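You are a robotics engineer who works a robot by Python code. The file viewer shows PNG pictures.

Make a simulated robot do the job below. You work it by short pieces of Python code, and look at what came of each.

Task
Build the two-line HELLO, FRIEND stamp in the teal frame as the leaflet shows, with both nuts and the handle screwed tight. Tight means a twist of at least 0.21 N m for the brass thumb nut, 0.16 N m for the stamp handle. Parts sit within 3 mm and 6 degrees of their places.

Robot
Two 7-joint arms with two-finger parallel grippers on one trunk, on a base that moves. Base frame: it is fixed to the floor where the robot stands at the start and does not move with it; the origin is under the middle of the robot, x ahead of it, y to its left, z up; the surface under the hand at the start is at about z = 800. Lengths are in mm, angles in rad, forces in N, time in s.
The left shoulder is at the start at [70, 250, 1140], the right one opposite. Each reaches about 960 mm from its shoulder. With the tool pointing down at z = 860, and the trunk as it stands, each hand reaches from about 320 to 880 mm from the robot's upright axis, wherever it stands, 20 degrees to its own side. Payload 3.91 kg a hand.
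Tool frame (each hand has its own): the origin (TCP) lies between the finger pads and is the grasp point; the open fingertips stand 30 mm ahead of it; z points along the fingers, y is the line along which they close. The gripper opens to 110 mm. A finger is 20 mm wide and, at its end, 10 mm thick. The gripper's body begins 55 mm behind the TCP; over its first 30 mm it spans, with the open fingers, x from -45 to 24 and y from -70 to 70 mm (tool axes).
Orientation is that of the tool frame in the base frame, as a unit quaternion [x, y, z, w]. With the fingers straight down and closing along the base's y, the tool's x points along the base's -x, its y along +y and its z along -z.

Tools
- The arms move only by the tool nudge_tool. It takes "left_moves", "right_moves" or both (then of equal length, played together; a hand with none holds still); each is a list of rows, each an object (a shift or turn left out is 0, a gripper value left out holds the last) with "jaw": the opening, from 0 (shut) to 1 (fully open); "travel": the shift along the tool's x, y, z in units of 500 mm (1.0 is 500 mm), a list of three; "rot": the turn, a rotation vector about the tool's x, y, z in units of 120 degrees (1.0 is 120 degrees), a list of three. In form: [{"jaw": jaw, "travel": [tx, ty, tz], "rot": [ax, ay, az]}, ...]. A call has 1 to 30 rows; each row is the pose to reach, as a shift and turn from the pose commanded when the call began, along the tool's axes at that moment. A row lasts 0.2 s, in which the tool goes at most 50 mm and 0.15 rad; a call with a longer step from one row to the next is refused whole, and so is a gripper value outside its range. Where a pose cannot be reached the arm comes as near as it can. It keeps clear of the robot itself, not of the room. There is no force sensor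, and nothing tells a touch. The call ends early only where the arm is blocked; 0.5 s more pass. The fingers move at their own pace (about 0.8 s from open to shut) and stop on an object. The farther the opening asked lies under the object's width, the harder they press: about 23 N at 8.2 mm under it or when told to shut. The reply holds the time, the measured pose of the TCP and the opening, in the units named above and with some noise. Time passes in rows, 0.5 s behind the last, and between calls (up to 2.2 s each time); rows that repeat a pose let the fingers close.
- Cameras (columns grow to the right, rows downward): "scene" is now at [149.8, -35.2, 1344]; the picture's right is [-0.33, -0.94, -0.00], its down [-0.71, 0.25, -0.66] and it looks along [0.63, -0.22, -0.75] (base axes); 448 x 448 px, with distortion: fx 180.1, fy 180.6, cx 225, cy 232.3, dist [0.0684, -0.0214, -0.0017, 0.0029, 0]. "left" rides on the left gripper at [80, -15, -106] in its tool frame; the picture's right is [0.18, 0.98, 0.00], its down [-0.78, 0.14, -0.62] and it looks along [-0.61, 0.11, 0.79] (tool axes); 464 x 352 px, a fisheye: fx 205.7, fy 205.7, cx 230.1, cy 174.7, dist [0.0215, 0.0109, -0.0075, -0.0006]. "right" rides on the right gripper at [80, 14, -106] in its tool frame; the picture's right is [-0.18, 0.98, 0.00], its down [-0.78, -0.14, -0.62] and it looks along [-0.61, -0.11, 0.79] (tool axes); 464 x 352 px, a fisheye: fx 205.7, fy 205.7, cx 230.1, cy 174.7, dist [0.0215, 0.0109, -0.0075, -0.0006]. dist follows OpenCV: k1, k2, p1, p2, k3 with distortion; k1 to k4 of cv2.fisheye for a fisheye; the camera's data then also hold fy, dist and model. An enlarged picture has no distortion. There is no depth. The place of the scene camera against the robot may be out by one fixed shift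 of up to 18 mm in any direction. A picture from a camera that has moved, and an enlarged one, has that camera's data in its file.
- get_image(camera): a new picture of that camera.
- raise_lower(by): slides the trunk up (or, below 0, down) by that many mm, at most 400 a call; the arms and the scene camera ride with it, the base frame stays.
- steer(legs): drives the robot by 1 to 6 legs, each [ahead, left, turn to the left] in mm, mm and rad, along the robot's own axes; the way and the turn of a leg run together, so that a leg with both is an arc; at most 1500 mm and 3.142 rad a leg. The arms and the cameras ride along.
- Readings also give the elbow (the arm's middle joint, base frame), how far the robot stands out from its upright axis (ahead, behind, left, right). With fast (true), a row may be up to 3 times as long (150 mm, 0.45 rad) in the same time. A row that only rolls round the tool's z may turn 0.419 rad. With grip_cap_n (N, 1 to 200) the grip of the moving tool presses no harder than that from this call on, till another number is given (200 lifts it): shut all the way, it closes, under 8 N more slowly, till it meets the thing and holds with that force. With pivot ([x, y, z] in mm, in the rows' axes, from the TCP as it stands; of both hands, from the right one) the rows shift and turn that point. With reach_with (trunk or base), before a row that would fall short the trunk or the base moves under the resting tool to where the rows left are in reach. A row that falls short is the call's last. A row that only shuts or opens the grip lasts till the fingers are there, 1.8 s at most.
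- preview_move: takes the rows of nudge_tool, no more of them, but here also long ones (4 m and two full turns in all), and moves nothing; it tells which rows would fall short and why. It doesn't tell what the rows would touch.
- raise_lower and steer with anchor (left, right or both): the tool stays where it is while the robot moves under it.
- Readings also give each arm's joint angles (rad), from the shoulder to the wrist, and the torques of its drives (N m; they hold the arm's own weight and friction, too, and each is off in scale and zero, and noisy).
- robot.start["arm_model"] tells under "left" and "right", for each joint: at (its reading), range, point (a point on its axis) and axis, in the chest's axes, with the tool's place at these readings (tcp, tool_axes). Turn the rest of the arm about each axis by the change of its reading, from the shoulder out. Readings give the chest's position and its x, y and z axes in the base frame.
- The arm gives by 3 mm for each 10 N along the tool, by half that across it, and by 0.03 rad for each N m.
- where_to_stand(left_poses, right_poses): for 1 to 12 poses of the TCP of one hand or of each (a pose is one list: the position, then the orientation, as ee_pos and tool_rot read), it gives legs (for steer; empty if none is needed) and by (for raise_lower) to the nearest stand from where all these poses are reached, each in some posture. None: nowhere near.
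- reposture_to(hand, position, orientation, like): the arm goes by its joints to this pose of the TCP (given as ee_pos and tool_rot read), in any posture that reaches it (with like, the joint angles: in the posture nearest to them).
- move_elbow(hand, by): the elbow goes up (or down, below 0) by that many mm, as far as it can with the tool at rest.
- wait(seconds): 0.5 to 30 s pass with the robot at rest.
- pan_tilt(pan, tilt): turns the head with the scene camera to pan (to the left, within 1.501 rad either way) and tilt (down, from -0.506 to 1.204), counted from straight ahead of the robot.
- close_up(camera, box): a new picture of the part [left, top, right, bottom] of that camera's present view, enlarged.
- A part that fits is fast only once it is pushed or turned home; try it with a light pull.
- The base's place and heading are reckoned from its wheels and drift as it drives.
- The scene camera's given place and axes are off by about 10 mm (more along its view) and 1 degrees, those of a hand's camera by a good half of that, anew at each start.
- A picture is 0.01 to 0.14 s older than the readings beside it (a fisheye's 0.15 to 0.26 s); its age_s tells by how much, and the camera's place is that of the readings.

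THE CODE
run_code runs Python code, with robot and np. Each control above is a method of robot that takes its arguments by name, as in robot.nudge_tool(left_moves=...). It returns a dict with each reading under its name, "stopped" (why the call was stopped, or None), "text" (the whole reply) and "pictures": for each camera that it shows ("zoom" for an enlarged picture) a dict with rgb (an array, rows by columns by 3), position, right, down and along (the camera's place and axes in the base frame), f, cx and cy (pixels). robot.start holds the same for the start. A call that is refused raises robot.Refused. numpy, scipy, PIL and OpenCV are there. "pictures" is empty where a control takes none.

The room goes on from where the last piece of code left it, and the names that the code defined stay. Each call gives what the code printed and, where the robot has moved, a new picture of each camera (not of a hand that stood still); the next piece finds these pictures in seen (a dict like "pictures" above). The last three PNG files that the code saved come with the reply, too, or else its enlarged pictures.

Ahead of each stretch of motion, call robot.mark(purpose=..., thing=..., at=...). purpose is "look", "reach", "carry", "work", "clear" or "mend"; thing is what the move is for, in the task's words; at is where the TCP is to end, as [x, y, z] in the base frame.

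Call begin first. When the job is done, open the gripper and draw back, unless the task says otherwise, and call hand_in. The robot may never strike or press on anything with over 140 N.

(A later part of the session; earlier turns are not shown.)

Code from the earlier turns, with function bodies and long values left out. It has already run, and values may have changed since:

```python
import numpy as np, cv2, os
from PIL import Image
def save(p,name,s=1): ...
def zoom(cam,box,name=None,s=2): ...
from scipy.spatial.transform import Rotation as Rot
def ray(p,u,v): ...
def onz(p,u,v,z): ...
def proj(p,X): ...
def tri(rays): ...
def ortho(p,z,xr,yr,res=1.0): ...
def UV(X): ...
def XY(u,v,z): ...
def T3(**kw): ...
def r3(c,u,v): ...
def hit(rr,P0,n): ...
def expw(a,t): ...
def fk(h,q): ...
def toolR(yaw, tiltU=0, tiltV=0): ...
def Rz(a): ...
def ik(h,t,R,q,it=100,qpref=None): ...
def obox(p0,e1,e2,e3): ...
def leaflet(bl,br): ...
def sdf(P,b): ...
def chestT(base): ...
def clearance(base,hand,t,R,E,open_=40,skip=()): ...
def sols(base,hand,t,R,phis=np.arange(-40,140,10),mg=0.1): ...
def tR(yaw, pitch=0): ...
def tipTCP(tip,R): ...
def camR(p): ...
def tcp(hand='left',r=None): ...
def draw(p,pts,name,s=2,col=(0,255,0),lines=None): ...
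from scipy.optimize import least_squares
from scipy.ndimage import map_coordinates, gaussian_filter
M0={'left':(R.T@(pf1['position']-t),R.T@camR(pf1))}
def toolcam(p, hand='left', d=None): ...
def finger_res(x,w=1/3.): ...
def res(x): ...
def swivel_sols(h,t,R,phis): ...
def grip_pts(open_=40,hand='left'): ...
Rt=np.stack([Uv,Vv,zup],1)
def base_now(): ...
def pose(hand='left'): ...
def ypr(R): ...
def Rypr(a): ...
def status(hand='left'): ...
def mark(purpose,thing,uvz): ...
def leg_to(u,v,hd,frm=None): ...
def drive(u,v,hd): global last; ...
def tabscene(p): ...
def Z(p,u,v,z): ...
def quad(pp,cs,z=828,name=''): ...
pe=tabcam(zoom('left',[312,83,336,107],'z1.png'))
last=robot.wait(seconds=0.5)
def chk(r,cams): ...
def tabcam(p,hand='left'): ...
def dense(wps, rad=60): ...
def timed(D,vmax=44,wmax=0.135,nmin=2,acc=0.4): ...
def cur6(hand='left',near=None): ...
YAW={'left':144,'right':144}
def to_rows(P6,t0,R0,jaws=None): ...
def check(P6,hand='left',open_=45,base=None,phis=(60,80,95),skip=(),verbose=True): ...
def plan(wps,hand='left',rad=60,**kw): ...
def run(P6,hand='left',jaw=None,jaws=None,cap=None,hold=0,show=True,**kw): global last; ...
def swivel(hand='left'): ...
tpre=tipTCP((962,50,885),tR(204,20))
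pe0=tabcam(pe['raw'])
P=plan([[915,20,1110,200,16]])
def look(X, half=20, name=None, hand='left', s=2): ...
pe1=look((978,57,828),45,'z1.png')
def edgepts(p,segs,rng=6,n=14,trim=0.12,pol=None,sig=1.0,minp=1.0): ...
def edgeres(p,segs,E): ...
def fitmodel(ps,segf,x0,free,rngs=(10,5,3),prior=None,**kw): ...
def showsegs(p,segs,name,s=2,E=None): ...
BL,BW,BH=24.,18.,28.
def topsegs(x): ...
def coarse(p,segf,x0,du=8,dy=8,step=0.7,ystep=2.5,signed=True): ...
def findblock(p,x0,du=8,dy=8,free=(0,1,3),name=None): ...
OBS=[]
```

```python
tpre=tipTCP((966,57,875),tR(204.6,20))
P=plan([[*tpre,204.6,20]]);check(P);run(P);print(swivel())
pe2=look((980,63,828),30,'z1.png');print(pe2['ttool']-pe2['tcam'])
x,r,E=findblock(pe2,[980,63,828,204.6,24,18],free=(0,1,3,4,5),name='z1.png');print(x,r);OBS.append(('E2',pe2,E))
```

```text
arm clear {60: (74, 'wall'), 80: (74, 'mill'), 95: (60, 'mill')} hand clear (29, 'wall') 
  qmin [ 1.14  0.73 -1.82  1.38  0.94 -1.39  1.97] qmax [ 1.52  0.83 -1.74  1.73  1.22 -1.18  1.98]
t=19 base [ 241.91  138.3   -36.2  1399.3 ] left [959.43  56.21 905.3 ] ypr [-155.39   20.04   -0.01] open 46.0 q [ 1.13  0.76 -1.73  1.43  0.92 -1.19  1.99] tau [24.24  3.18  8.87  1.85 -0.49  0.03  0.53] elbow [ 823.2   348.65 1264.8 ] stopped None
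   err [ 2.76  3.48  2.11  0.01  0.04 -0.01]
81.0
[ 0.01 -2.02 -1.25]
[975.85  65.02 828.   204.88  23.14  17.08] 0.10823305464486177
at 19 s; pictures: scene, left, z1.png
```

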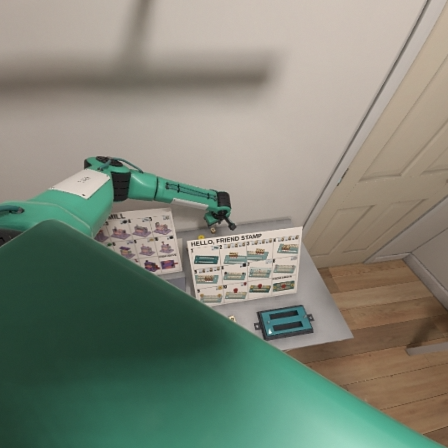

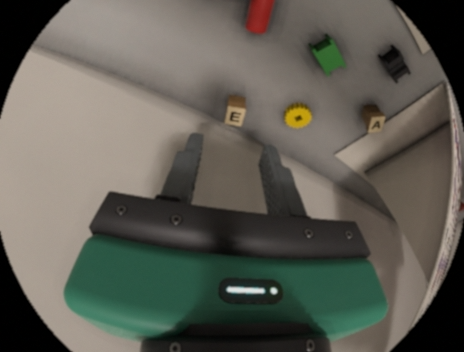

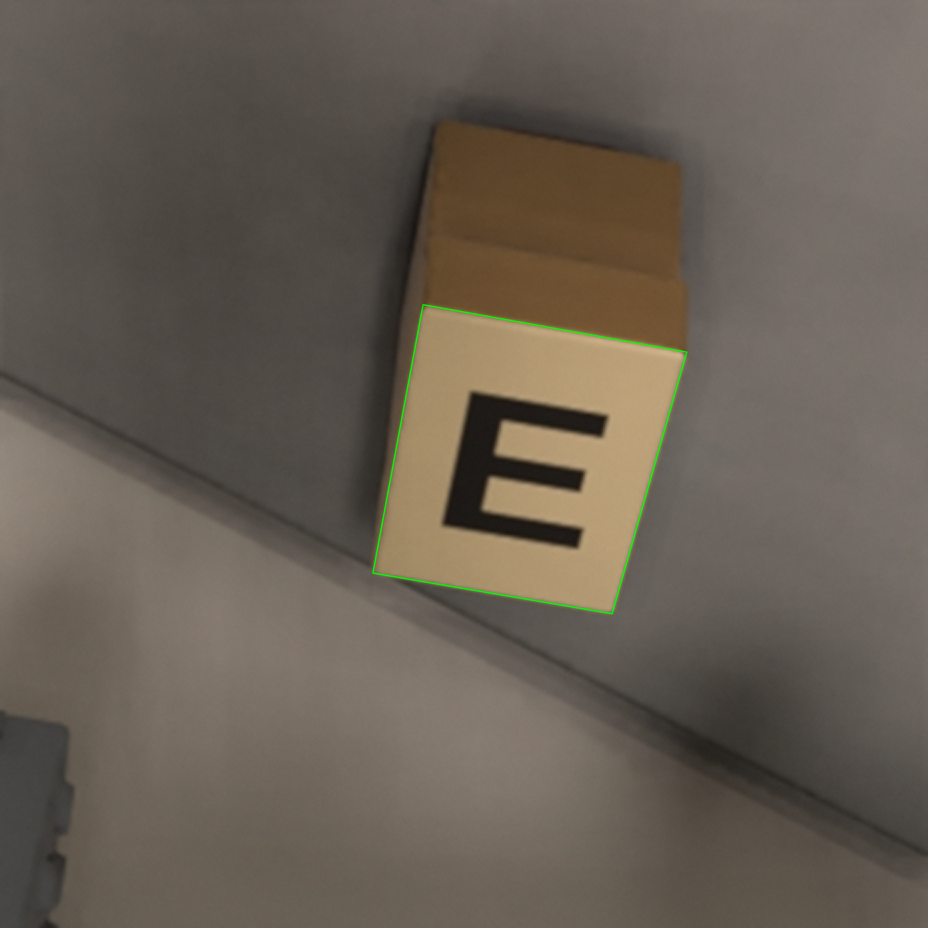

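```python
for pp in (pe0,pe1,pe2):
    x,r,E=findblock(pp,[980,62,826,204.6,24,17.8],free=(0,1,2,3,5));print(x,r)
xE=x
# side geometry: head bottom edge and stem bottom edge on the camera side
R=Rz(np.radians(x[3]));n=R[:,0]
def onplane(p,u,v,P0,n): return hit(ray(p,(u+.5)/2-.5,(v+.5)/2-.5),P0,n)
for nm,u,v,off in [('headL',429,235,12),('headR',686,283,12),('stemL',439,121,9),('stemR',682,164,9)]:
    print(nm,R.T@(onplane(pe2,u,v,x[:3]+n*off,n)-x[:3]))
print(Z(pe2,0,375,x[2]-26),Z(pe2,927,855,x[2]-26))
```

```text
[984.56  58.71 824.39 204.56  24.    17.83] 0.11090825698807016
[981.33  64.29 826.65 204.64  24.    17.84] 0.054902930069904876
[980.1   67.64 822.34 204.88  24.    17.71] 0.10816819755414997
headL [12.    8.95 -7.04]
headR [12.   -8.66 -6.91]
stemL [  9.     8.97 -23.45]
stemR [  9.    -8.63 -23.7 ]
[1017.27   41.35  796.34] [1014.26  136.24  796.34]
at 19 s; pictures: none, as the robot has not moved
```

```python
Rg=tR(204.8,20);tg_=tipTCP(xE[:3]+[0,0,-12],Rg)
P=plan([[*(tg_+[-3,-1,25]),204.8,20],[*tg_,204.8,20]],vmax=25,rad=15);check(P,open_=46);run(P,jaw=40)
pe3=look(xE[:3],30,'z1.png');print(pe3['ttool']-pe3['tcam'])
x,r,E=findblock(pe3,xE,free=(0,1,2,3,5),name='z1.png');print(x,r);OBS.append(('E2',pe3,E))
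print('in tool',pe3['Rtool'].T@(x[:3]-pe3['ttool']),'wanted',Rg.T@(xE[:3]-tg_))
```

```text
arm clear {60: (59, 'mill'), 80: (40, 'mill'), 95: (35, 'mill')} hand clear (15, 'wall') 
  qmin [ 1.02  0.66 -1.74  1.19  0.91 -1.16  1.91] qmax [ 1.12  0.73 -1.71  1.36  0.94 -1.07  1.96]
t=21 base [ 241.91  138.3   -36.2  1397.2 ] left [971.53  60.12 839.7 ] ypr [-155.39   20.04   -0.01] open 40.2 q [ 1.04  0.68 -1.75  1.24  0.91 -1.07  1.95] tau [24.36  3.72  8.64  0.28 -0.44  0.07  0.4 ] elbow [ 816.07  322.65 1231.7 ] stopped None
   err [ 0.75 -3.22  1.17 -0.19  0.04 -0.01]
[ 0.9  -1.61 -0.65]
[976.86  64.97 827.23 204.94  24.    17.23] 0.10886421796846935
in tool [-2.16  2.18 14.07] wanted [-4.1   0.   18.72]
at 21 s; pictures: scene, left, z1.png
```

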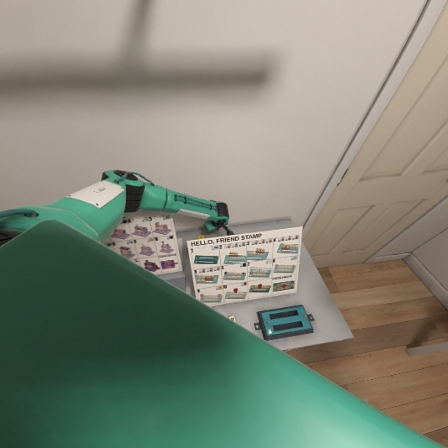

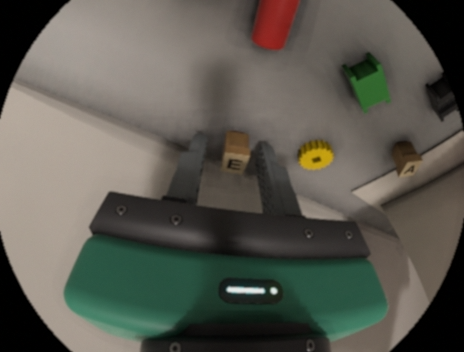

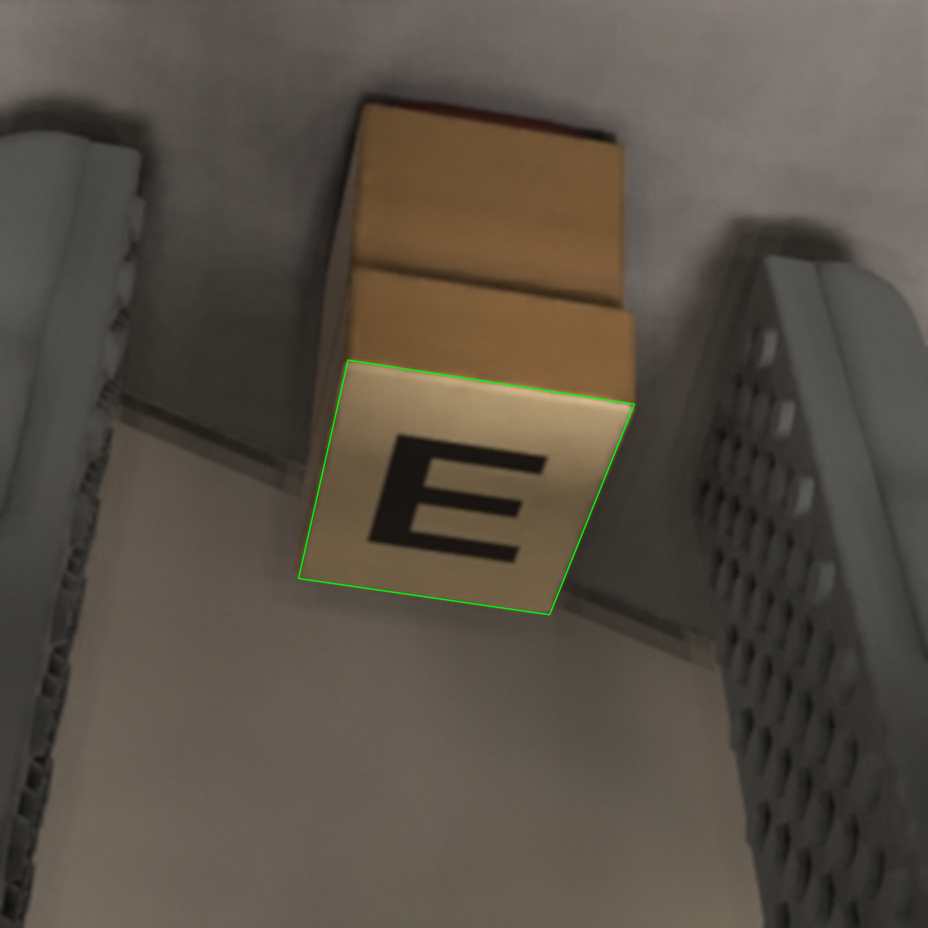

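```python
for pp in (pe2,pe3):
    x,r,E=findblock(pp,[*xE[:4],24,17.75],free=(0,1,2,3));print(x,r,'in tool',pp['Rtool'].T@(x[:3]-pp['ttool']))
a=cur6();last=robot.wait(seconds=0.5);status();print(cur6()-a)
pe4=look(xE[:3],30);x,r,E=findblock(pe4,[*xE[:4],24,17.75],free=(0,1,2,3));print(x,r,pe4['tcam']-pe3['tcam'])
```

```text
[980.2   67.7  822.2  204.88  24.    17.75] 0.1249200900220595 in tool [ 6.2   1.93 86.18]
[978.85  66.27 825.44 205.06  24.    17.75] 0.6528594400216976 in tool [-3.76  2.54 16.56]
t=21 base [ 241.91  138.3   -36.2  1397.2 ] left [971.47  60.2  839.7 ] ypr [-155.39   20.04   -0.01] open 40.2 q [ 1.04  0.68 -1.75  1.24  0.9  -1.07  1.95] tau [23.65  3.21  8.26  1.07 -0.41 -0.07  0.41] elbow [ 816.07  322.65 1231.7 ] stopped None
[-0.06  0.08  0.    0.    0.    0.  ]
[979.14  66.23 827.02 205.05  24.    17.75] 0.66205929353027 [-0.1   0.12 -0.01]
at 21 s; pictures: scene, 085_zoom.png
```

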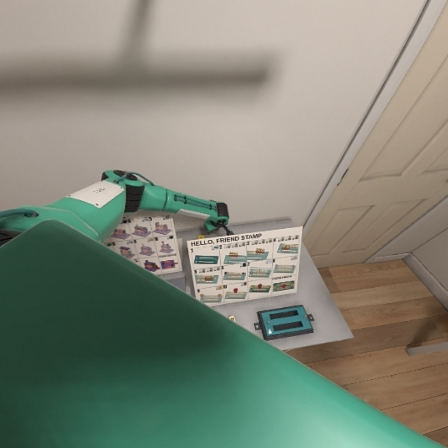

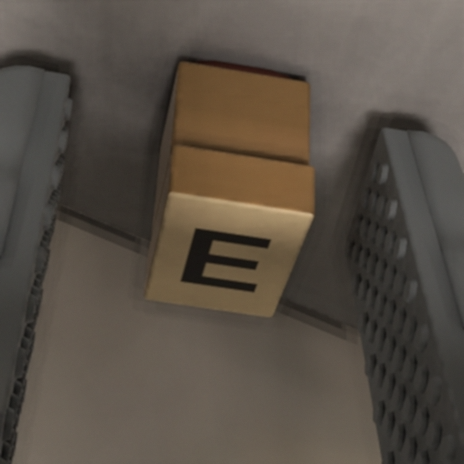

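```python
def grip(jaw,hand='left',cap=None,shift=None,show=True):
    global last
    rows=[]
    if shift is not None:
        tv=[float(x)/500 for x in shift];rows=[{'travel':tv},{'travel':tv,'jaw':jaw/110}]
    else: rows=[{'jaw':jaw/110}]
    a=cur6(hand);args={hand+'_moves':rows}
    if cap is not None: args['grip_cap_n']=cap
    last=robot.nudge_tool(**args)
    if show: print('grip: open',last[hand+'_opening'],'moved',cur6(hand)-a,last['stopped'])
grip(0,shift=(0,2.3,0))
assert 13<last['left_opening']<19
tE_grip=cur6()
pe5=look(xE[:3],30,'z1.png')
mark('carry','letter block E',(455,-25,880))
a=cur6()
P=plan([[a[0]-3,a[1]-1,a[2]+40,a[3],20],[915,25,1110,a[3],18]],rad=30);check(P,open_=18);run(P)
pe6=tabcam(zoom('left',[195,115,285,205],'z2.png'))
```

```text
grip: open 17.2 moved [-1.24  0.81  1.3  -0.02 -0.01 -0.12] None
  arm clear {60: (62, 'wall'), 80: (46, 'mill'), 95: (39, 'mill')} hand clear (17, 'wall') 
  qmin [ 1.06  0.69 -1.83  1.25  0.92 -1.45  1.92] qmax [ 1.55  0.82 -1.72  1.74  1.22 -1.1   2.05]
t=24 base [ 241.91  138.3   -36.2  1397.5 ] left [ 913.9    27.55 1109.3 ] ypr [-155.33   17.73    0.14] open 17.2 q [ 1.4   0.87 -1.61  1.79  1.14 -1.55  2.03] tau [22.56 -0.23 10.17  0.43 -0.45 -0.09  0.41] elbow [ 838.69  372.58 1351.  ] stopped None
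   err [-1.1   2.55 -0.7   0.08 -0.27  0.14]
at 24 s; pictures: scene, left, z1.png, z2.png
```

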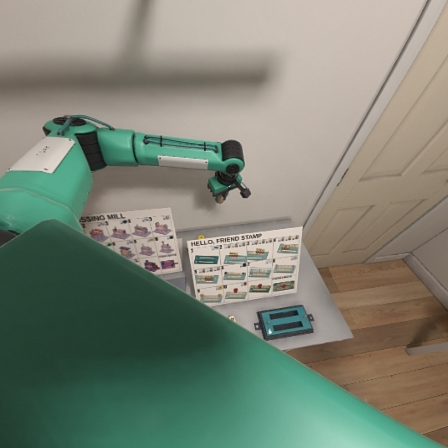

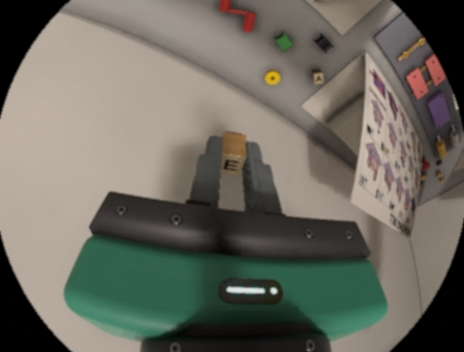

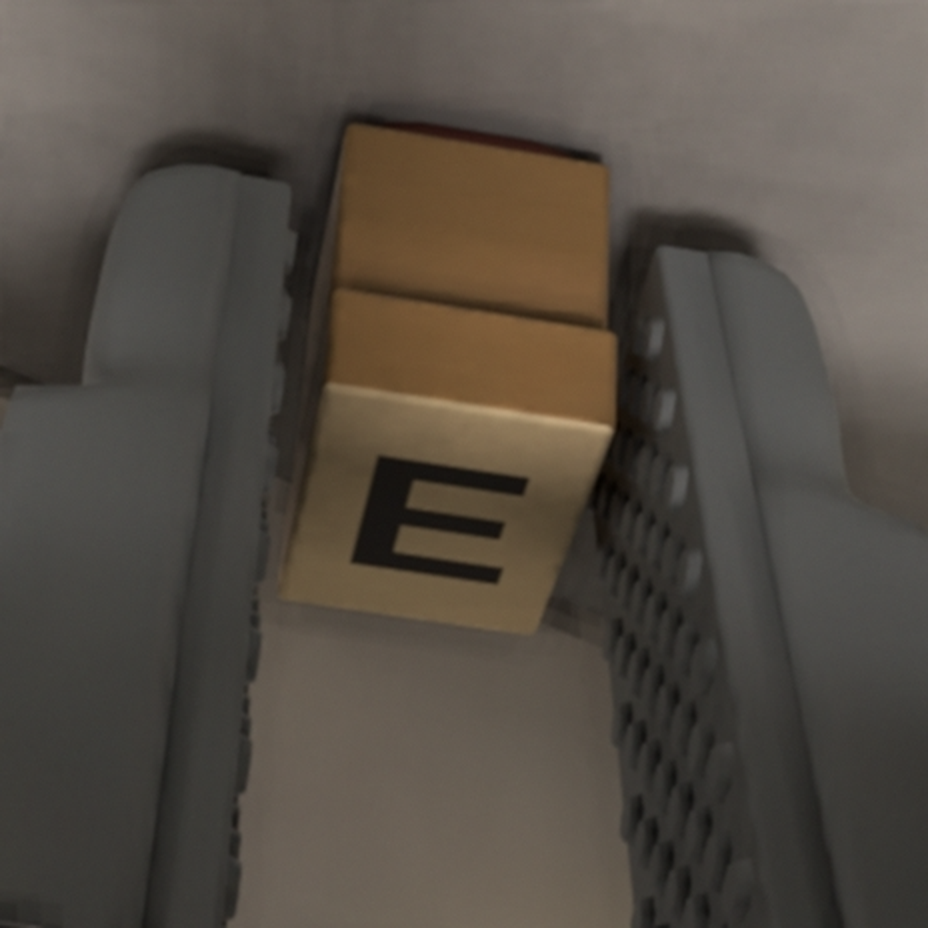

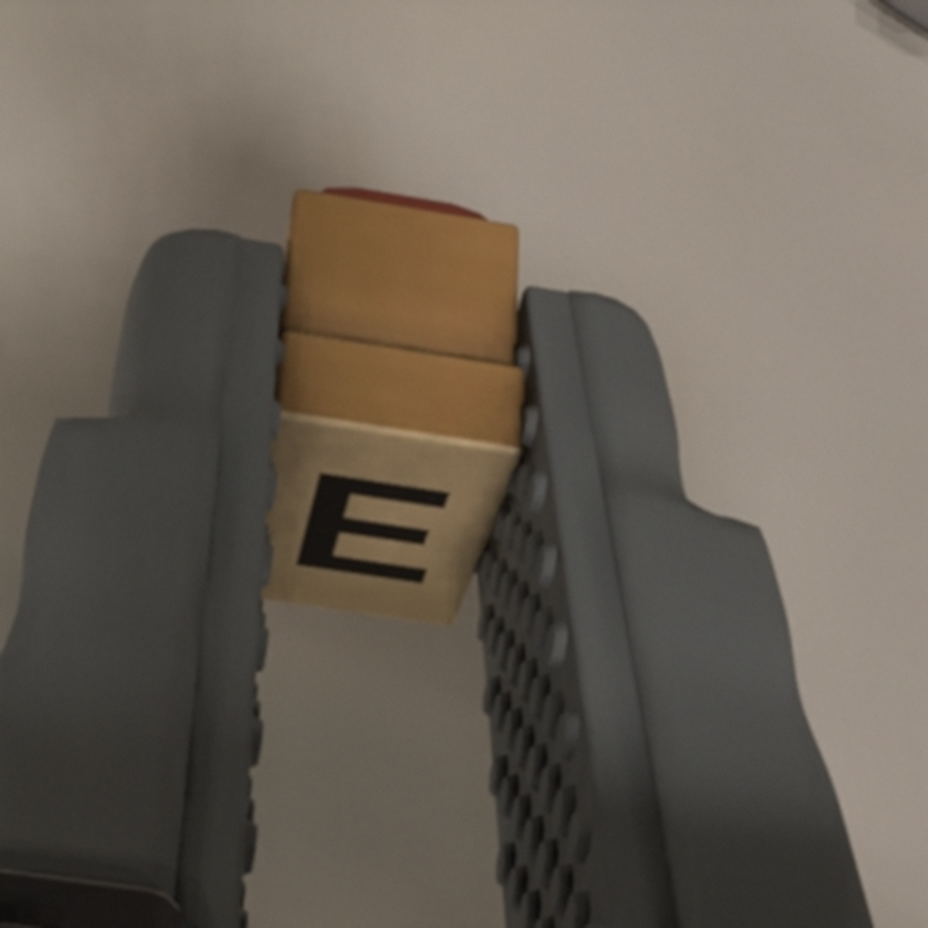

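```python
tset=tipTCP((462,-22,860),tR(0,20))
P=plan([[850,15,1200,170,15],[640,-20,1190,80,12],[*tset,0,20]],rad=110);print(len(P));check(P,open_=18)
run(P);print(swivel())
```

```text
29
  arm clear {60: (105, 'hello'), 80: (72, 'hello'), 95: (45, 'hello')} hand clear (40, 'purple') 
  qmin [ 1.22  0.3  -2.19  1.78  1.14 -1.44 -0.76] qmax [ 1.77  0.9  -1.83  2.32  1.41 -0.8   2.01]
t=31 base [ 241.91  138.3   -36.2  1399.1 ] left [471.04 -22.99 885.2 ] ypr [ 0.31 19.78  0.33] open 17.2 q [ 1.1   0.36 -2.08  1.94  1.12 -0.92 -0.78] tau [18.91 -1.32  7.72  4.74 -0.01  0.39  0.43] elbow [ 792.76  196.73 1217.3 ] stopped None
   err [-1.22 -0.99 -2.99  0.31 -0.22  0.33]
88.0
at 31 s; pictures: scene, left
```

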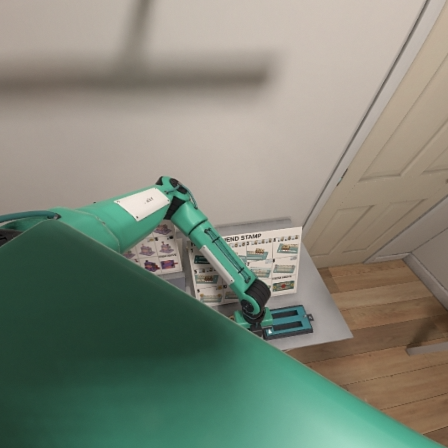

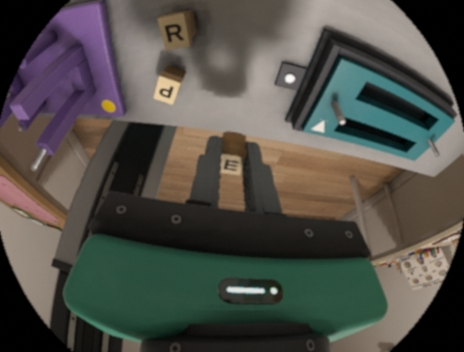

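```python
OFF=np.array([0.4,-1.7,-1.2])
def tabcam(p,hand='left'):
    tm,Rm=M0[hand];Rtool=camR(p)@Rm.T
    q=toolcam(p,hand);o=dict(q)
    o['Rtool']=Rt.T@Rtool;o['tread']=pose(hand)[0];o['tcam']=Rt.T@(p['position']-Rtool@np.array([80,-15,-106.]))
    o['ttool']=o['tcam']+OFF
    o['position']=o['ttool']+o['Rtool']@q['position']
    for k in('right','down','along'):o[k]=o['Rtool']@q[k]
    o['raw']=p;o['open']=last[hand+'_opening']
    return o
pr1=look((539,25,822),28);pp1=look((490,30,822),28)
print(pr1['tread']-pr1['ttool'])
x,r,E=findblock(pr1,[540,25,822,14,24,17.8],du=12,free=(0,1,2,3,5),name='z1.png');print('R',x,r);OBS.append(('R',pr1,E));xR=x
pfr1=tabcam(zoom('left',[305,50,455,165],'z2.png'))
save(pp1,'z3.png',2)
```

```text
[-0.1   1.46  0.82]
R [536.62  25.04 819.51  14.01  24.    18.56] 0.11830304251210455
at 31 s; pictures: z1.png, z2.png, z3.png
```

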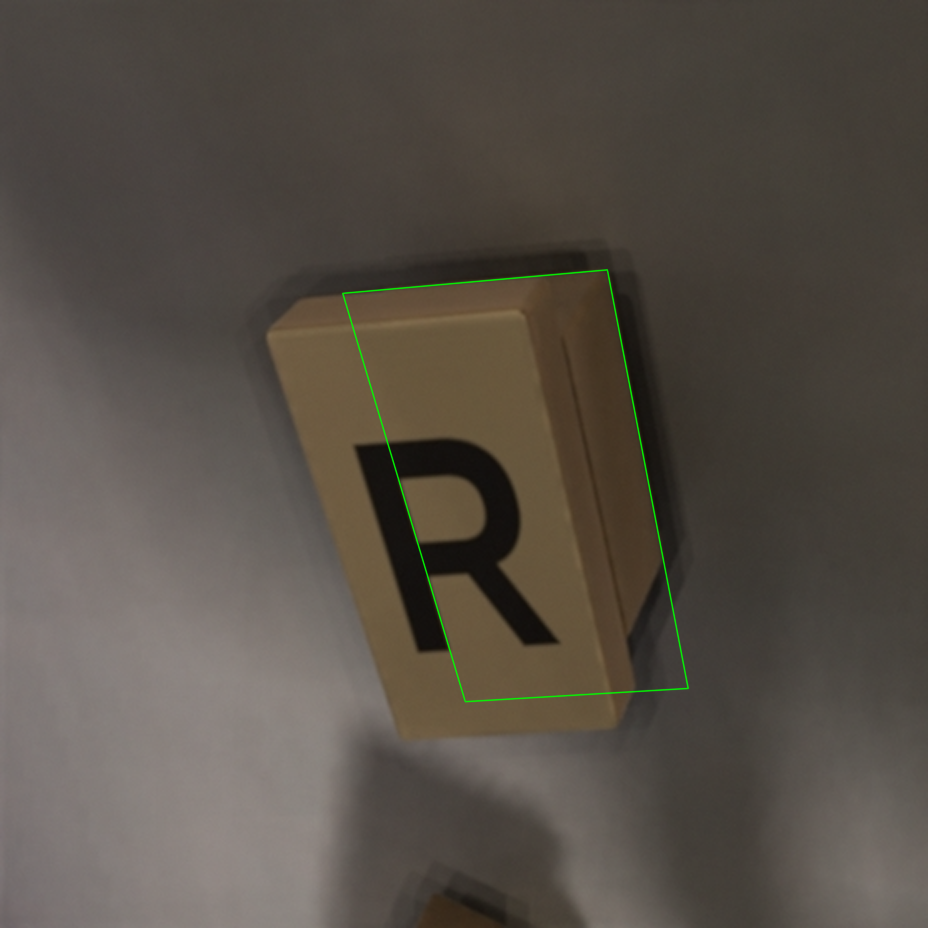

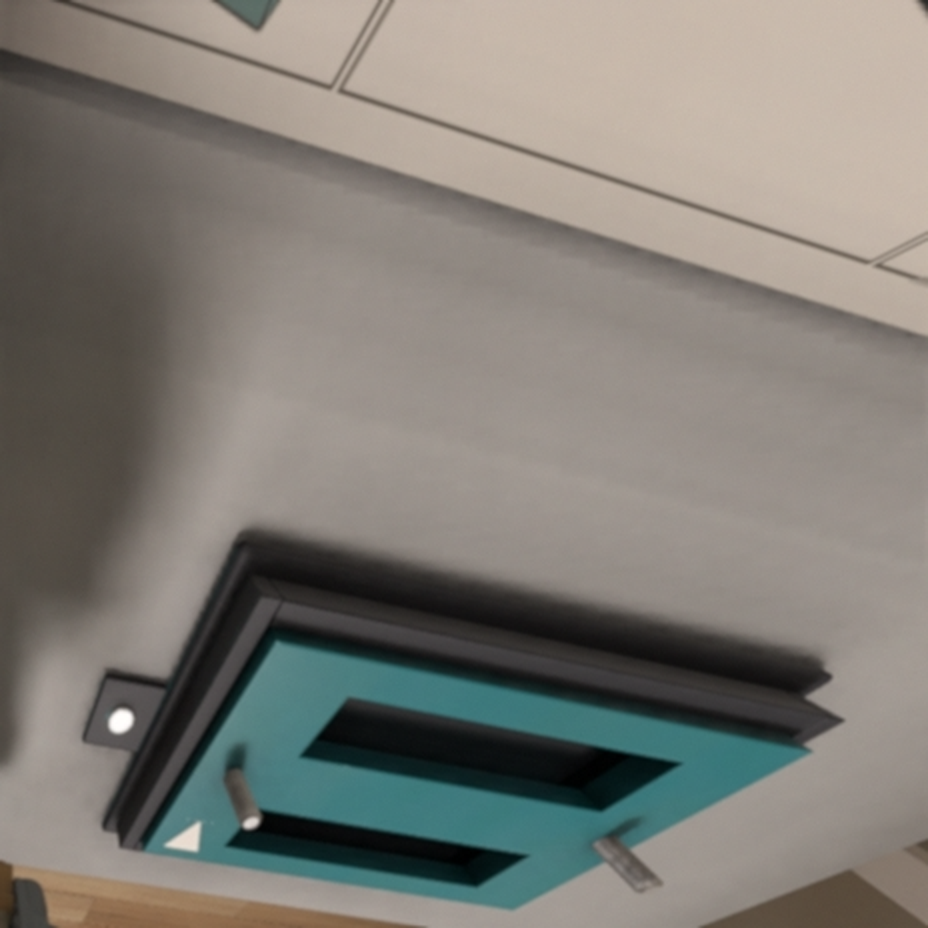

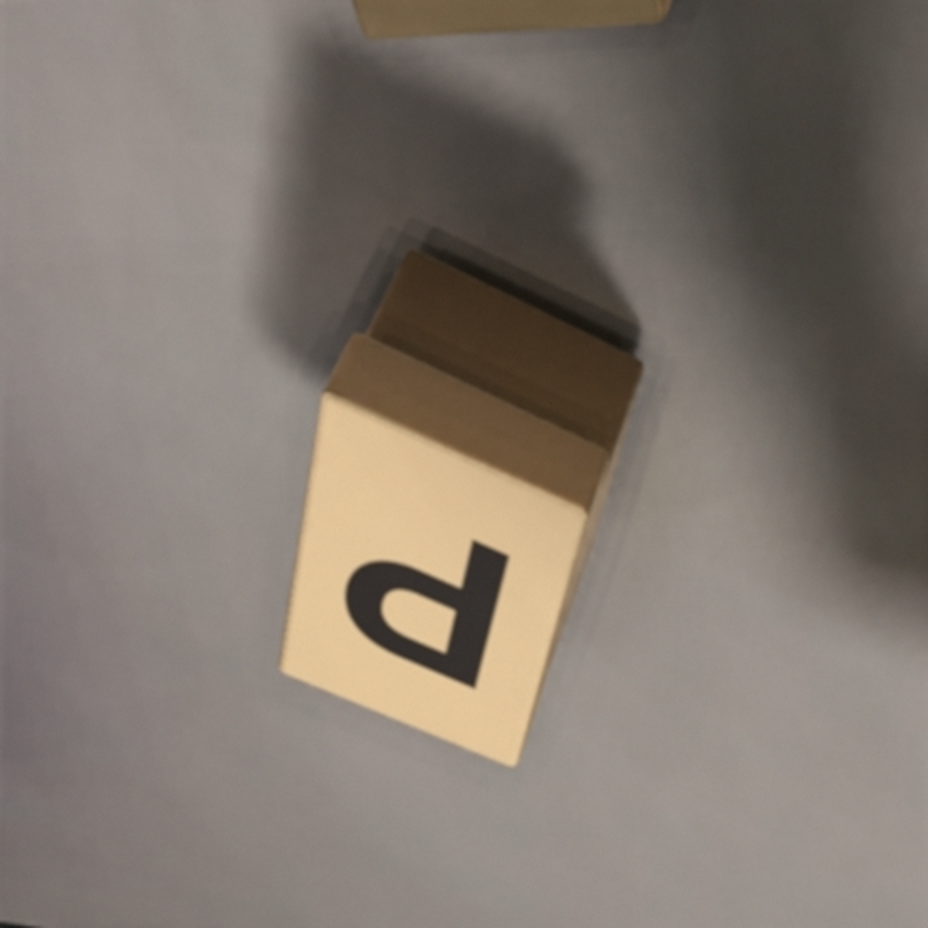

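```python
OBS.pop()
def seed(p,cs,z=822,L=24,W=17.8):
    c=np.array([Z(p,u,v,z) for u,v in cs]);up=(c[0]+c[1]-c[2]-c[3])/2
    x0=np.r_[c.mean(0),np.degrees(np.arctan2(up[1],up[0]))];uv=(np.array(cs)+.5)/2-.5
    s=least_squares(lambda x:(proj(p,[a for a,b in topsegs(np.r_[x,L,W])])-uv).ravel(),x0)
    return np.r_[s.x,L,W]
x=seed(pr1,[(267,334),(523,311),(614,727),(402,739)]);x,r,E=fitmodel(pr1,topsegs,x,(0,1,2,3,5),rngs=(3,3),pol=[1]*4);print('R',x,r);OBS.append(('R',pr1,E[0]));xR=x
x=seed(pp1,[(516,767),(280,669),(323,392),(586,512)]);x,r,E=fitmodel(pp1,topsegs,x,(0,1,2,3,5),rngs=(3,3),pol=[1]*4);print('P',x,r);OBS.append(('P',pp1,E[0]));xP=x
def rect(c,R,a,b):
    q=[c+R@np.array([s*a/2,t*b/2,0]) for s,t in[(1,1),(1,-1),(-1,-1),(-1,1)]];return [(q[i],q[(i+1)%4]) for i in range(4)]
def framesegs(x):
    # u,v,z,yaw, slotW, slotL, pitch, outerW, outerL
    R=Rz(np.radians(x[3]));c=x[:3]
    return rect(c+R[:,0]*x[6]/2,R,x[4],x[5])+rect(c-R[:,0]*x[6]/2,R,x[4],x[5])+rect(c,R,x[7],x[8])
cs=[(350,698),(683,763),(601,811),(301,757),None,(530,856),(480,886),(226,845),(275,641),(812,752),(512,909),(144,849)]
def seedframe(p,cs,x0,free):
    idx=[i for i,c in enumerate(cs) if c is not None];uv=(np.array([cs[i] for i in idx])+.5)/2-.5;x=np.array(x0,float);free=list(free)
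    def f(y):
        xx=x.copy();xx[free]=y;return (proj(p,[framesegs(xx)[i][0] for i in idx])-uv).ravel()
    s=least_squares(f,x[free]);x[free]=s.x;return x,np.abs(s.fun).max()
xF,e=seedframe(pfr1,cs,[510,-170,820,1,19,113,39,78,172],(0,1,3,4,5,6,7,8));print(xF,e)
x,r,E=fitmodel(pfr1,framesegs,xF,(0,1,3,4,5,6,7,8),rngs=(3,2));print(x,r);showsegs(pfr1,framesegs(x),'z1.png');xF=x;OBS.append(('F',pfr1,E[0]))
print('table edge',onz(tabcam(seen['left']),130,120,797),onz(tabcam(seen['left']),290,142,797))
```

```text
R [534.59  29.74 823.06  13.94  24.    18.16] 0.1581485966719115
P [485.96  35.15 826.13 163.8   24.    17.64] 0.07961361132548372
[ 505.47 -175.54  820.      1.46   19.02  113.58   40.12   77.98  173.34] 1.4804162583837694
[ 505.15 -175.23  820.      1.55   19.2   113.48   40.8    79.39  173.59] 0.14479864758214767
table edge [417.63  92.89 797.  ] [422.51 -96.36 797.  ]
at 31 s; pictures: z1.png
```

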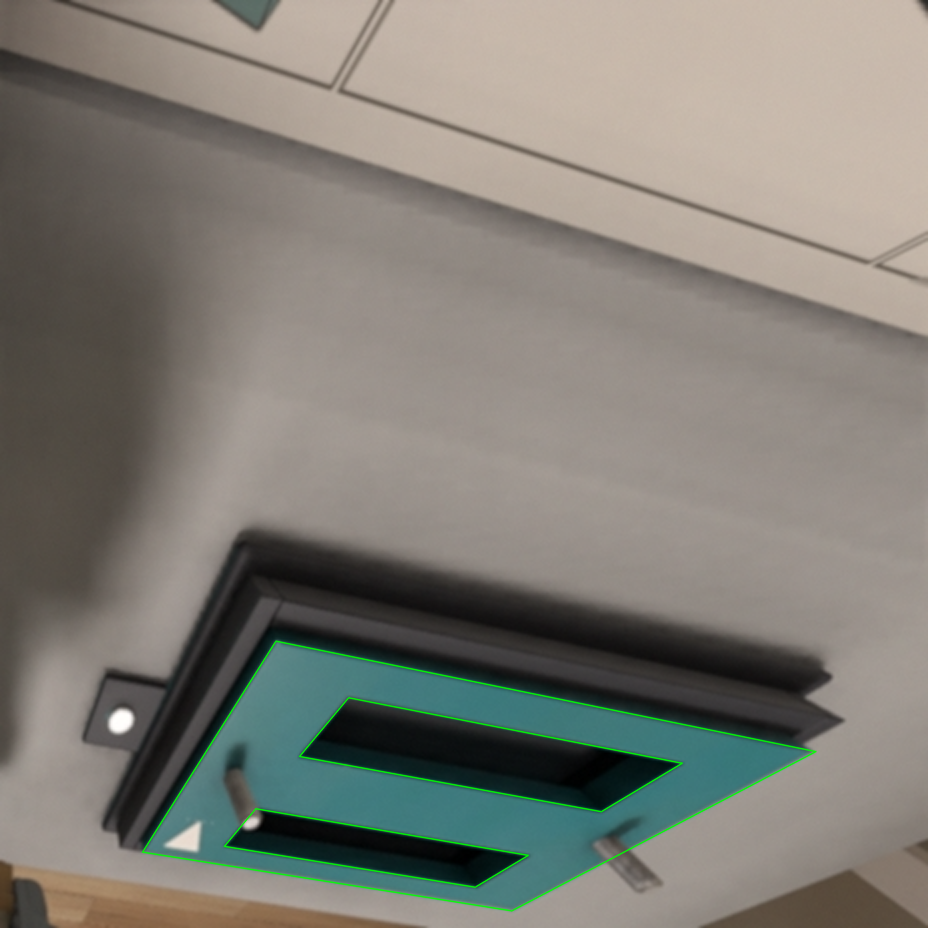

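```python
a=cur6();mark('carry','letter block E',(485,-22,839.5))
P=plan([[485,-22,858,0,20],[485,-22,839.3,0,20]],vmax=18,rad=10);run(P,hold=1)
pe7=tabcam(zoom('left',[195,115,285,205],'z2.png'))
```

```text
t=32 base [ 241.91  138.3   -36.2  1397.5 ] left [487.22 -19.99 841.5 ] ypr [ 0.15 19.81  0.04] open 17.2 q [ 1.06  0.36 -2.12  1.83  1.13 -0.84 -0.87] tau [19.31 -2.18  7.61  4.03 -0.07  0.29  0.44] elbow [ 785.81  201.75 1203.7 ] stopped None
   err [ 2.22  2.01  2.2   0.15 -0.19  0.04]
at 32 s; pictures: scene, left, z2.png
```

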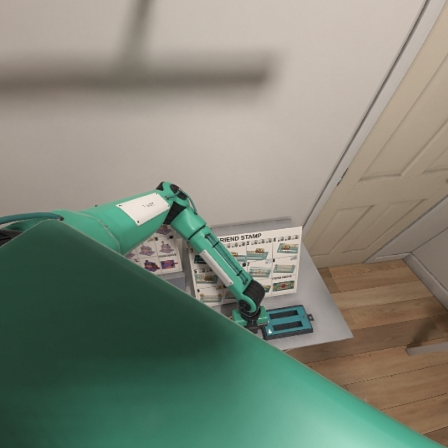

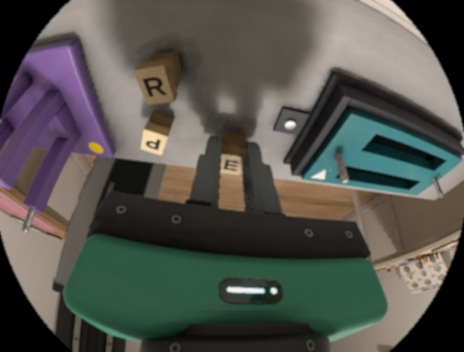

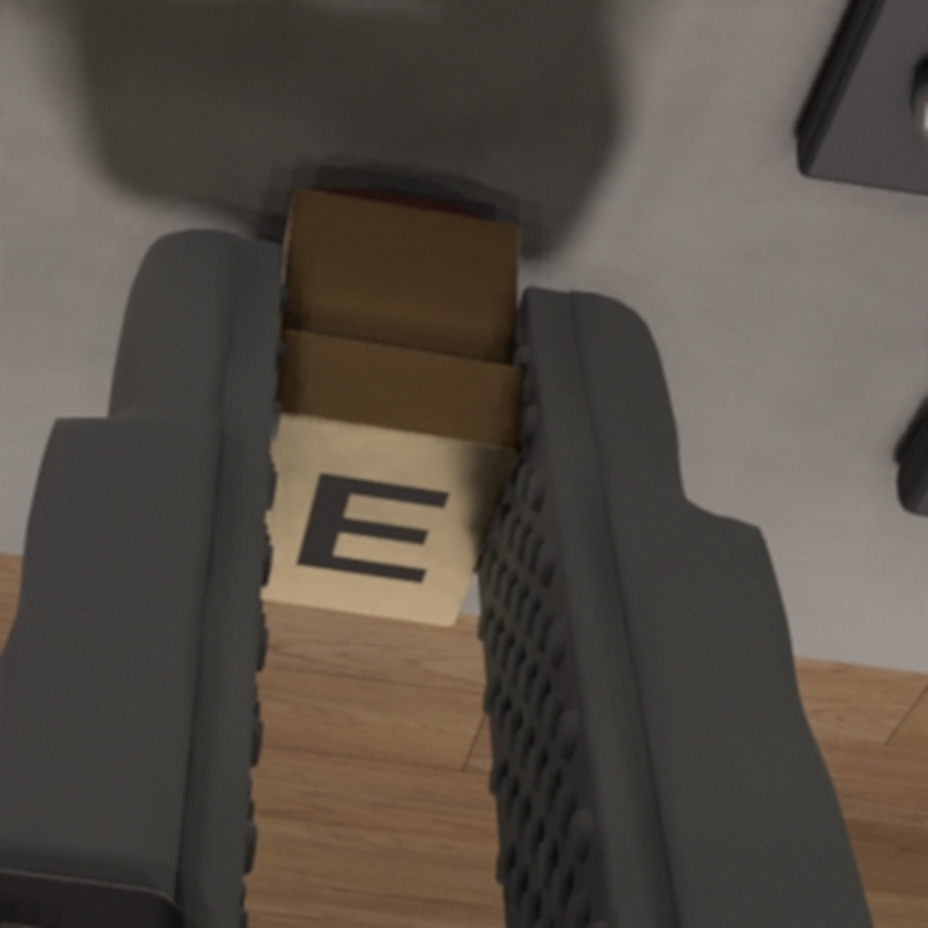

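```python
pr2=look(xR[:3],28,'z1.png');pp2=look(xP[:3],28,'z2.png');print(pr2['tread']-pr2['ttool'])
for nm,pp,x0 in(('R',pr2,xR),('P',pp2,xP)):
    x,r,E=fitmodel(pp,topsegs,[*x0[:4],24,17.8],(0,1,2,3,5),rngs=(14,6,3),pol=[1]*4);print(nm,x,r);showsegs(pp,topsegs(x),'z1.png' if nm=='R' else 'z2.png');OBS.append((nm,pp,E[0]))
pfr2=tabcam(zoom('left',[315,105,450,185]))
x,r,E=fitmodel(pfr2,framesegs,xF,(0,1,2,3),rngs=(8,4,2));print(x,r);showsegs(pfr2,framesegs(x),'z3.png');OBS.append(('F',pfr2,E[0]))
pe7=tabcam(zoom('left',[195,115,285,205]))
x=seed(pe7,[(281,412),(519,449),(453,625),(243,598)],z=825);print('held',x)
```

```text
[-0.34  1.98  2.  ]
R [535.47  30.55 822.34  13.97  24.    17.71] 0.13507864076708676
Traceback (most recent call last):
  File "code45", line 4, in <module>
    x,r,E=fitmodel(pp,topsegs,[*x0[:4],24,17.8],(0,1,2,3,5),rngs=(14,6,3),pol=[1]*4);print(nm,x,r);showsegs(pp,topsegs(x),'z1.png' if nm=='R' else 'z2.png');OBS.append((nm,pp,E[0]))
          ~~~~~~~~^^^^^^^^^^^^^^^^^^^^^^^^^^^^^^^^^^^^^^^^^^^^^^^^^^^^^^^^^^^^^^^^^^
  File "code35", line 35, in fitmodel
    s=least_squares(f,x[free],loss='soft_l1',f_scale=0.5);x[free]=s.x
  File "code35", line 34, in f
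    return np.concatenate(r+([prior(xx)] if prior else []))
           ~~~~~~~~~~~~~~^^^^^^^^^^^^^^^^^^^^^^^^^^^^^^^^^^
ValueError: need at least one array to concatenate
at 32 s; pictures: z2.png, z1.png
```

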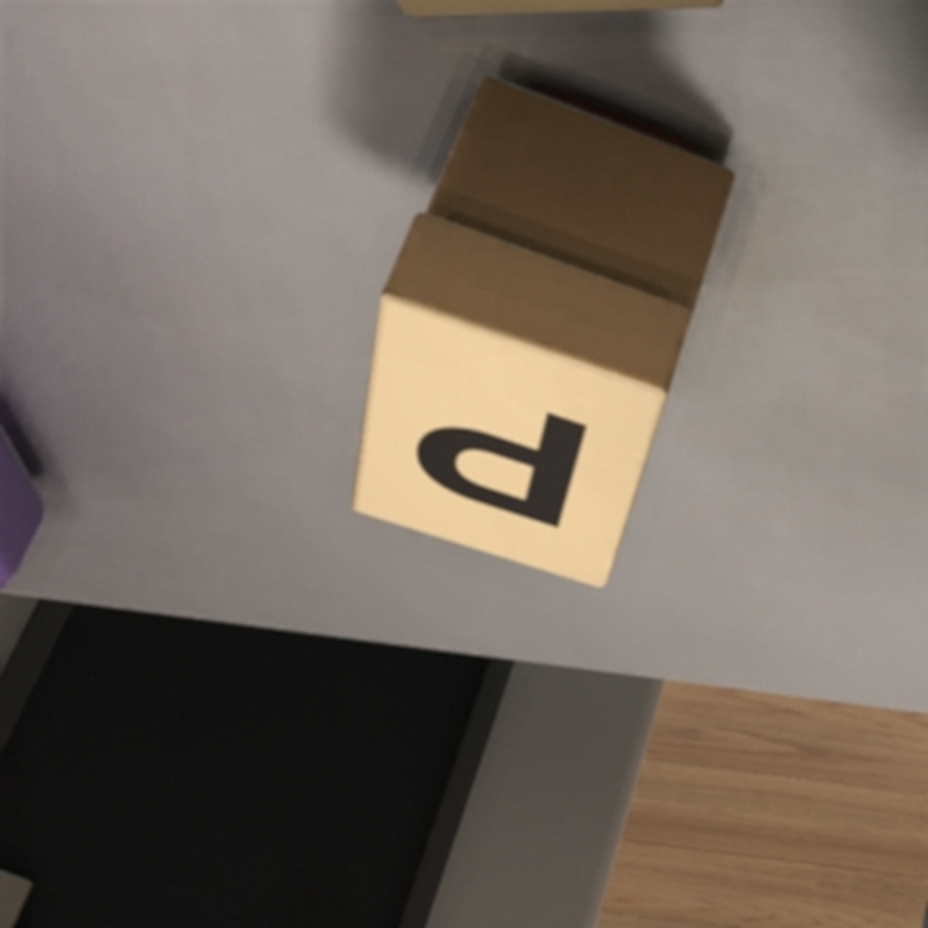

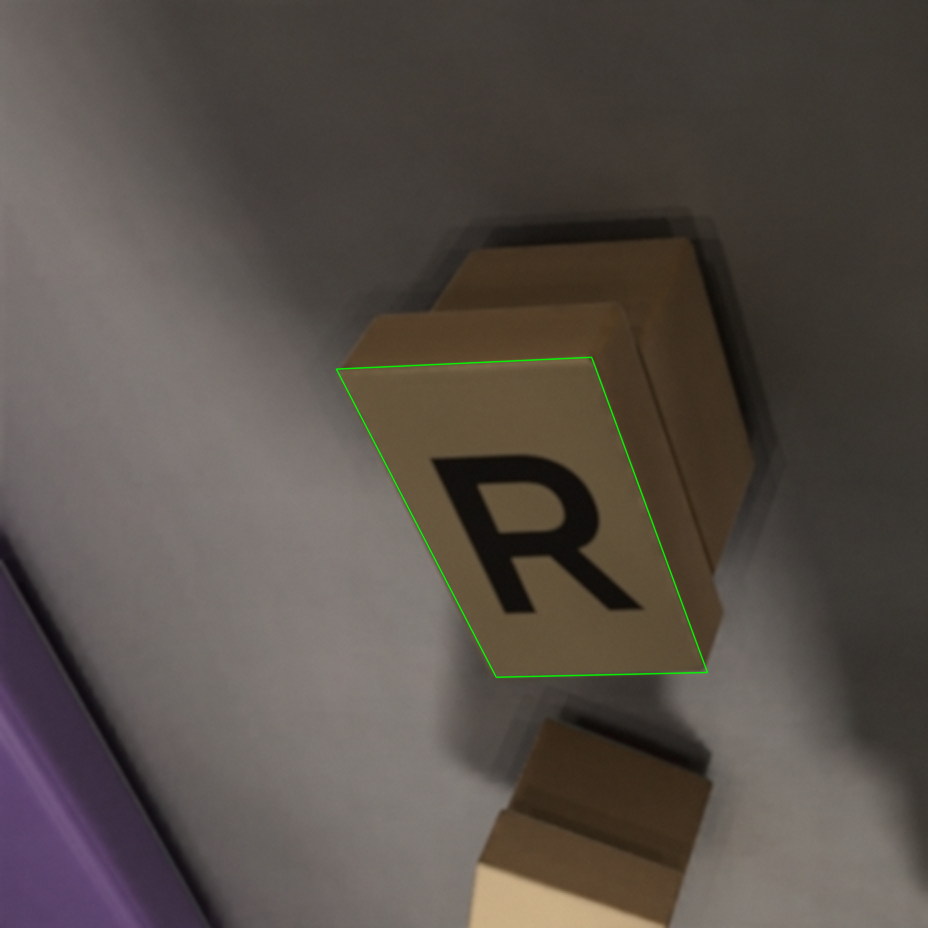

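```python
x=seed(pp2,[(605,587),(353,510),(384,292),(667,391)]);x,r,E=fitmodel(pp2,topsegs,x,(0,1,2,3,5),rngs=(3,3),pol=[1]*4);print('P',x,r);OBS.append(('P',pp2,E[0]))
pfr2=tabcam(zoom('left',[315,105,450,185]))
x,r,E=fitmodel(pfr2,framesegs,xF,(0,1,2,3),rngs=(8,4,2));print(x,r);showsegs(pfr2,framesegs(x),'z3.png');OBS.append(('F',pfr2,E[0]))
pe7=tabcam(zoom('left',[195,115,285,205]))
x=seed(pe7,[(281,412),(519,449),(453,625),(243,598)],z=825);print('held',x, pe7['ttool'])
```

```text
P [487.11  36.38 823.81 163.93  24.    17.44] 0.07765657979696883
[ 504.49 -174.14  818.05    1.76   19.2   113.48   40.8    79.39  173.59] 0.3192844023717756
held [474.66 -22.81 824.05   0.55  24.    17.8 ] [487.57 -21.98 839.5 ]
at 32 s; pictures: z3.png
```

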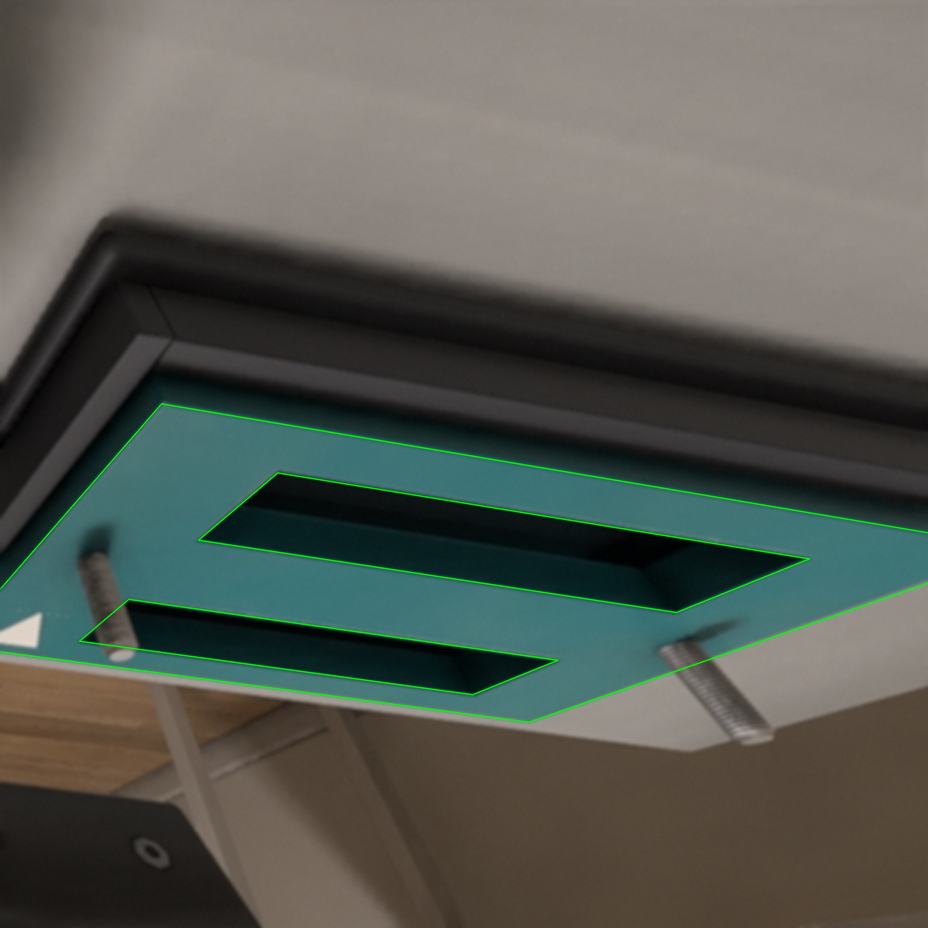

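```python
def vis(hand='left'):
    p=tabcam(robot.get_image(camera=hand)['pictures'][hand],hand);a=ypr(p['Rtool']);a[0]+=360*np.round((YAW[hand]-a[0])/360)
    return np.r_[p['ttool'],a]
CMD={'left':vis()-np.array([0.7,1.0,0.3,0,0,0])}
LOG=[]
def plan(wps,hand='left',rad=60,**kw):
    return timed(dense([CMD[hand]]+[list(w)+[0]*(6-len(w)) for w in wps],rad),**kw)
def run(P6,hand='left',jaw=None,jaws=None,cap=None,hold=0,show=True,**kw):
    global last
    P6=np.array(list(P6)+[P6[-1]]*hold)
    if jaws is None: jaws=[jaw]*len(P6)
    jaws=list(jaws)+[None]*(len(P6)-len(jaws))
    nch=int(np.ceil(len(P6)/30));cuts=np.linspace(0,len(P6),nch+1).astype(int)
    for a,b in zip(cuts[:-1],cuts[1:]):
        rows=to_rows(P6[a:b],CMD[hand][:3],Rypr(CMD[hand][3:]),jaws[a:b])
        pv=robot.preview_move(**{hand+'_moves':rows})['text']
        if 'every row is in reach' not in pv: print('PREVIEW:',pv);raise RuntimeError('not in reach')
        args={hand+'_moves':rows,**kw}
        if cap is not None: args['grip_cap_n']=cap
        last=robot.nudge_tool(**args);YAW[hand]=P6[b-1][3];CMD[hand]=P6[b-1].copy()
        if last['stopped']: print('STOPPED',last['text']);raise RuntimeError('stopped')
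    v=vis(hand);LOG.append((last['clock'],CMD[hand].copy(),cur6(hand),v,np.array(last[hand+'_joint angles']),last['chest position'][2]))
    if show: print('t=%.0f'%last['clock'],'at',v,'open',last[hand+'_opening'],'| vis-cmd',v-CMD[hand],'read-cmd',(cur6(hand)-CMD[hand])[:3],'\n    q',np.array(last[hand+'_joint angles']),'tau',np.array(last[hand+'_joint torques']),'chest',last['chest position'][2])
def grip(jaw,hand='left',cap=None,show=True): run([CMD[hand]],hand,jaw=jaw,cap=cap,show=show)
mark('clear','letter block E',(475,-22,880))
grip(40)
mark('reach','letter block E',(475,-23,848))
P=plan([[490,-22,868,0,17],[475,-23,885,90,0]],rad=15);check(P);run(P,jaw=44)
```

```text
t=33 at [487.42 -22.14 840.36  -0.35  19.89  -0.05] open 40.5 | vis-cmd [ 0.56  0.84  1.16 -0.58 -0.08 -0.04] read-cmd [0.98 2.33 2.  ] 
    q [ 1.06  0.35 -2.12  1.83  1.13 -0.84 -0.88] tau [19.51 -1.87  7.29  4.36  0.05  0.36  0.4 ] chest 1397.5
  arm clear {60: (82, 'hello'), 80: (52, 'hello'), 95: (29, 'hello')} hand clear (30, 'purple') 
  qmin [ 1.17  0.14 -2.27  1.85  0.8  -1.09 -0.81] qmax [ 1.24  0.31 -2.2   1.99  1.17 -0.8   1.18]
t=36 at [477.49 -22.09 884.28  89.44   0.28   0.05] open 44.1 | vis-cmd [ 2.49  0.91 -0.72 -0.56  0.28  0.05] read-cmd [ 0.61  2.1  -0.4 ] 
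    q [ 0.74  0.37 -1.75  2.    0.66 -1.5   0.79] tau [15.01 -3.43  7.07  5.49  0.08  0.08  0.42] chest 1398.0
at 36 s; pictures: scene, left
```

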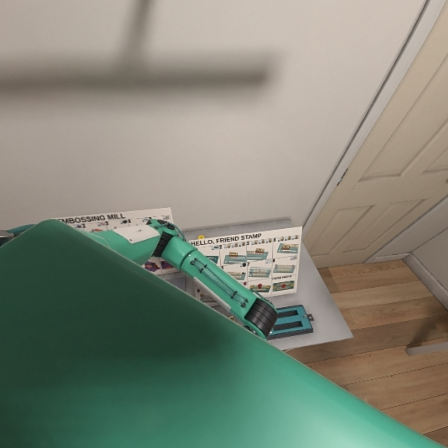

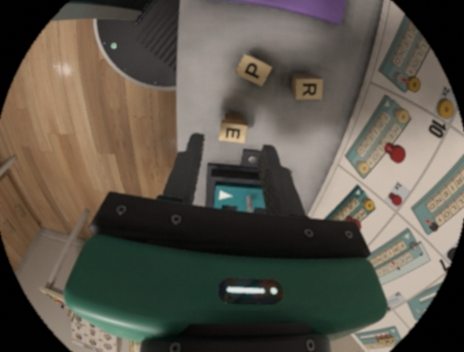

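```python
print(swivel(),UV(last['left_elbow']))
pe8=look((475,-23,823),25,'z1.png');pr3=look((535,30,823),25,'z2.png');pp3=look((487,36,823),25,'z3.png')
```

```text
117.0 [ 728.56  245.92 1115.4 ]
at 36 s; pictures: z1.png, z2.png, z3.png
```

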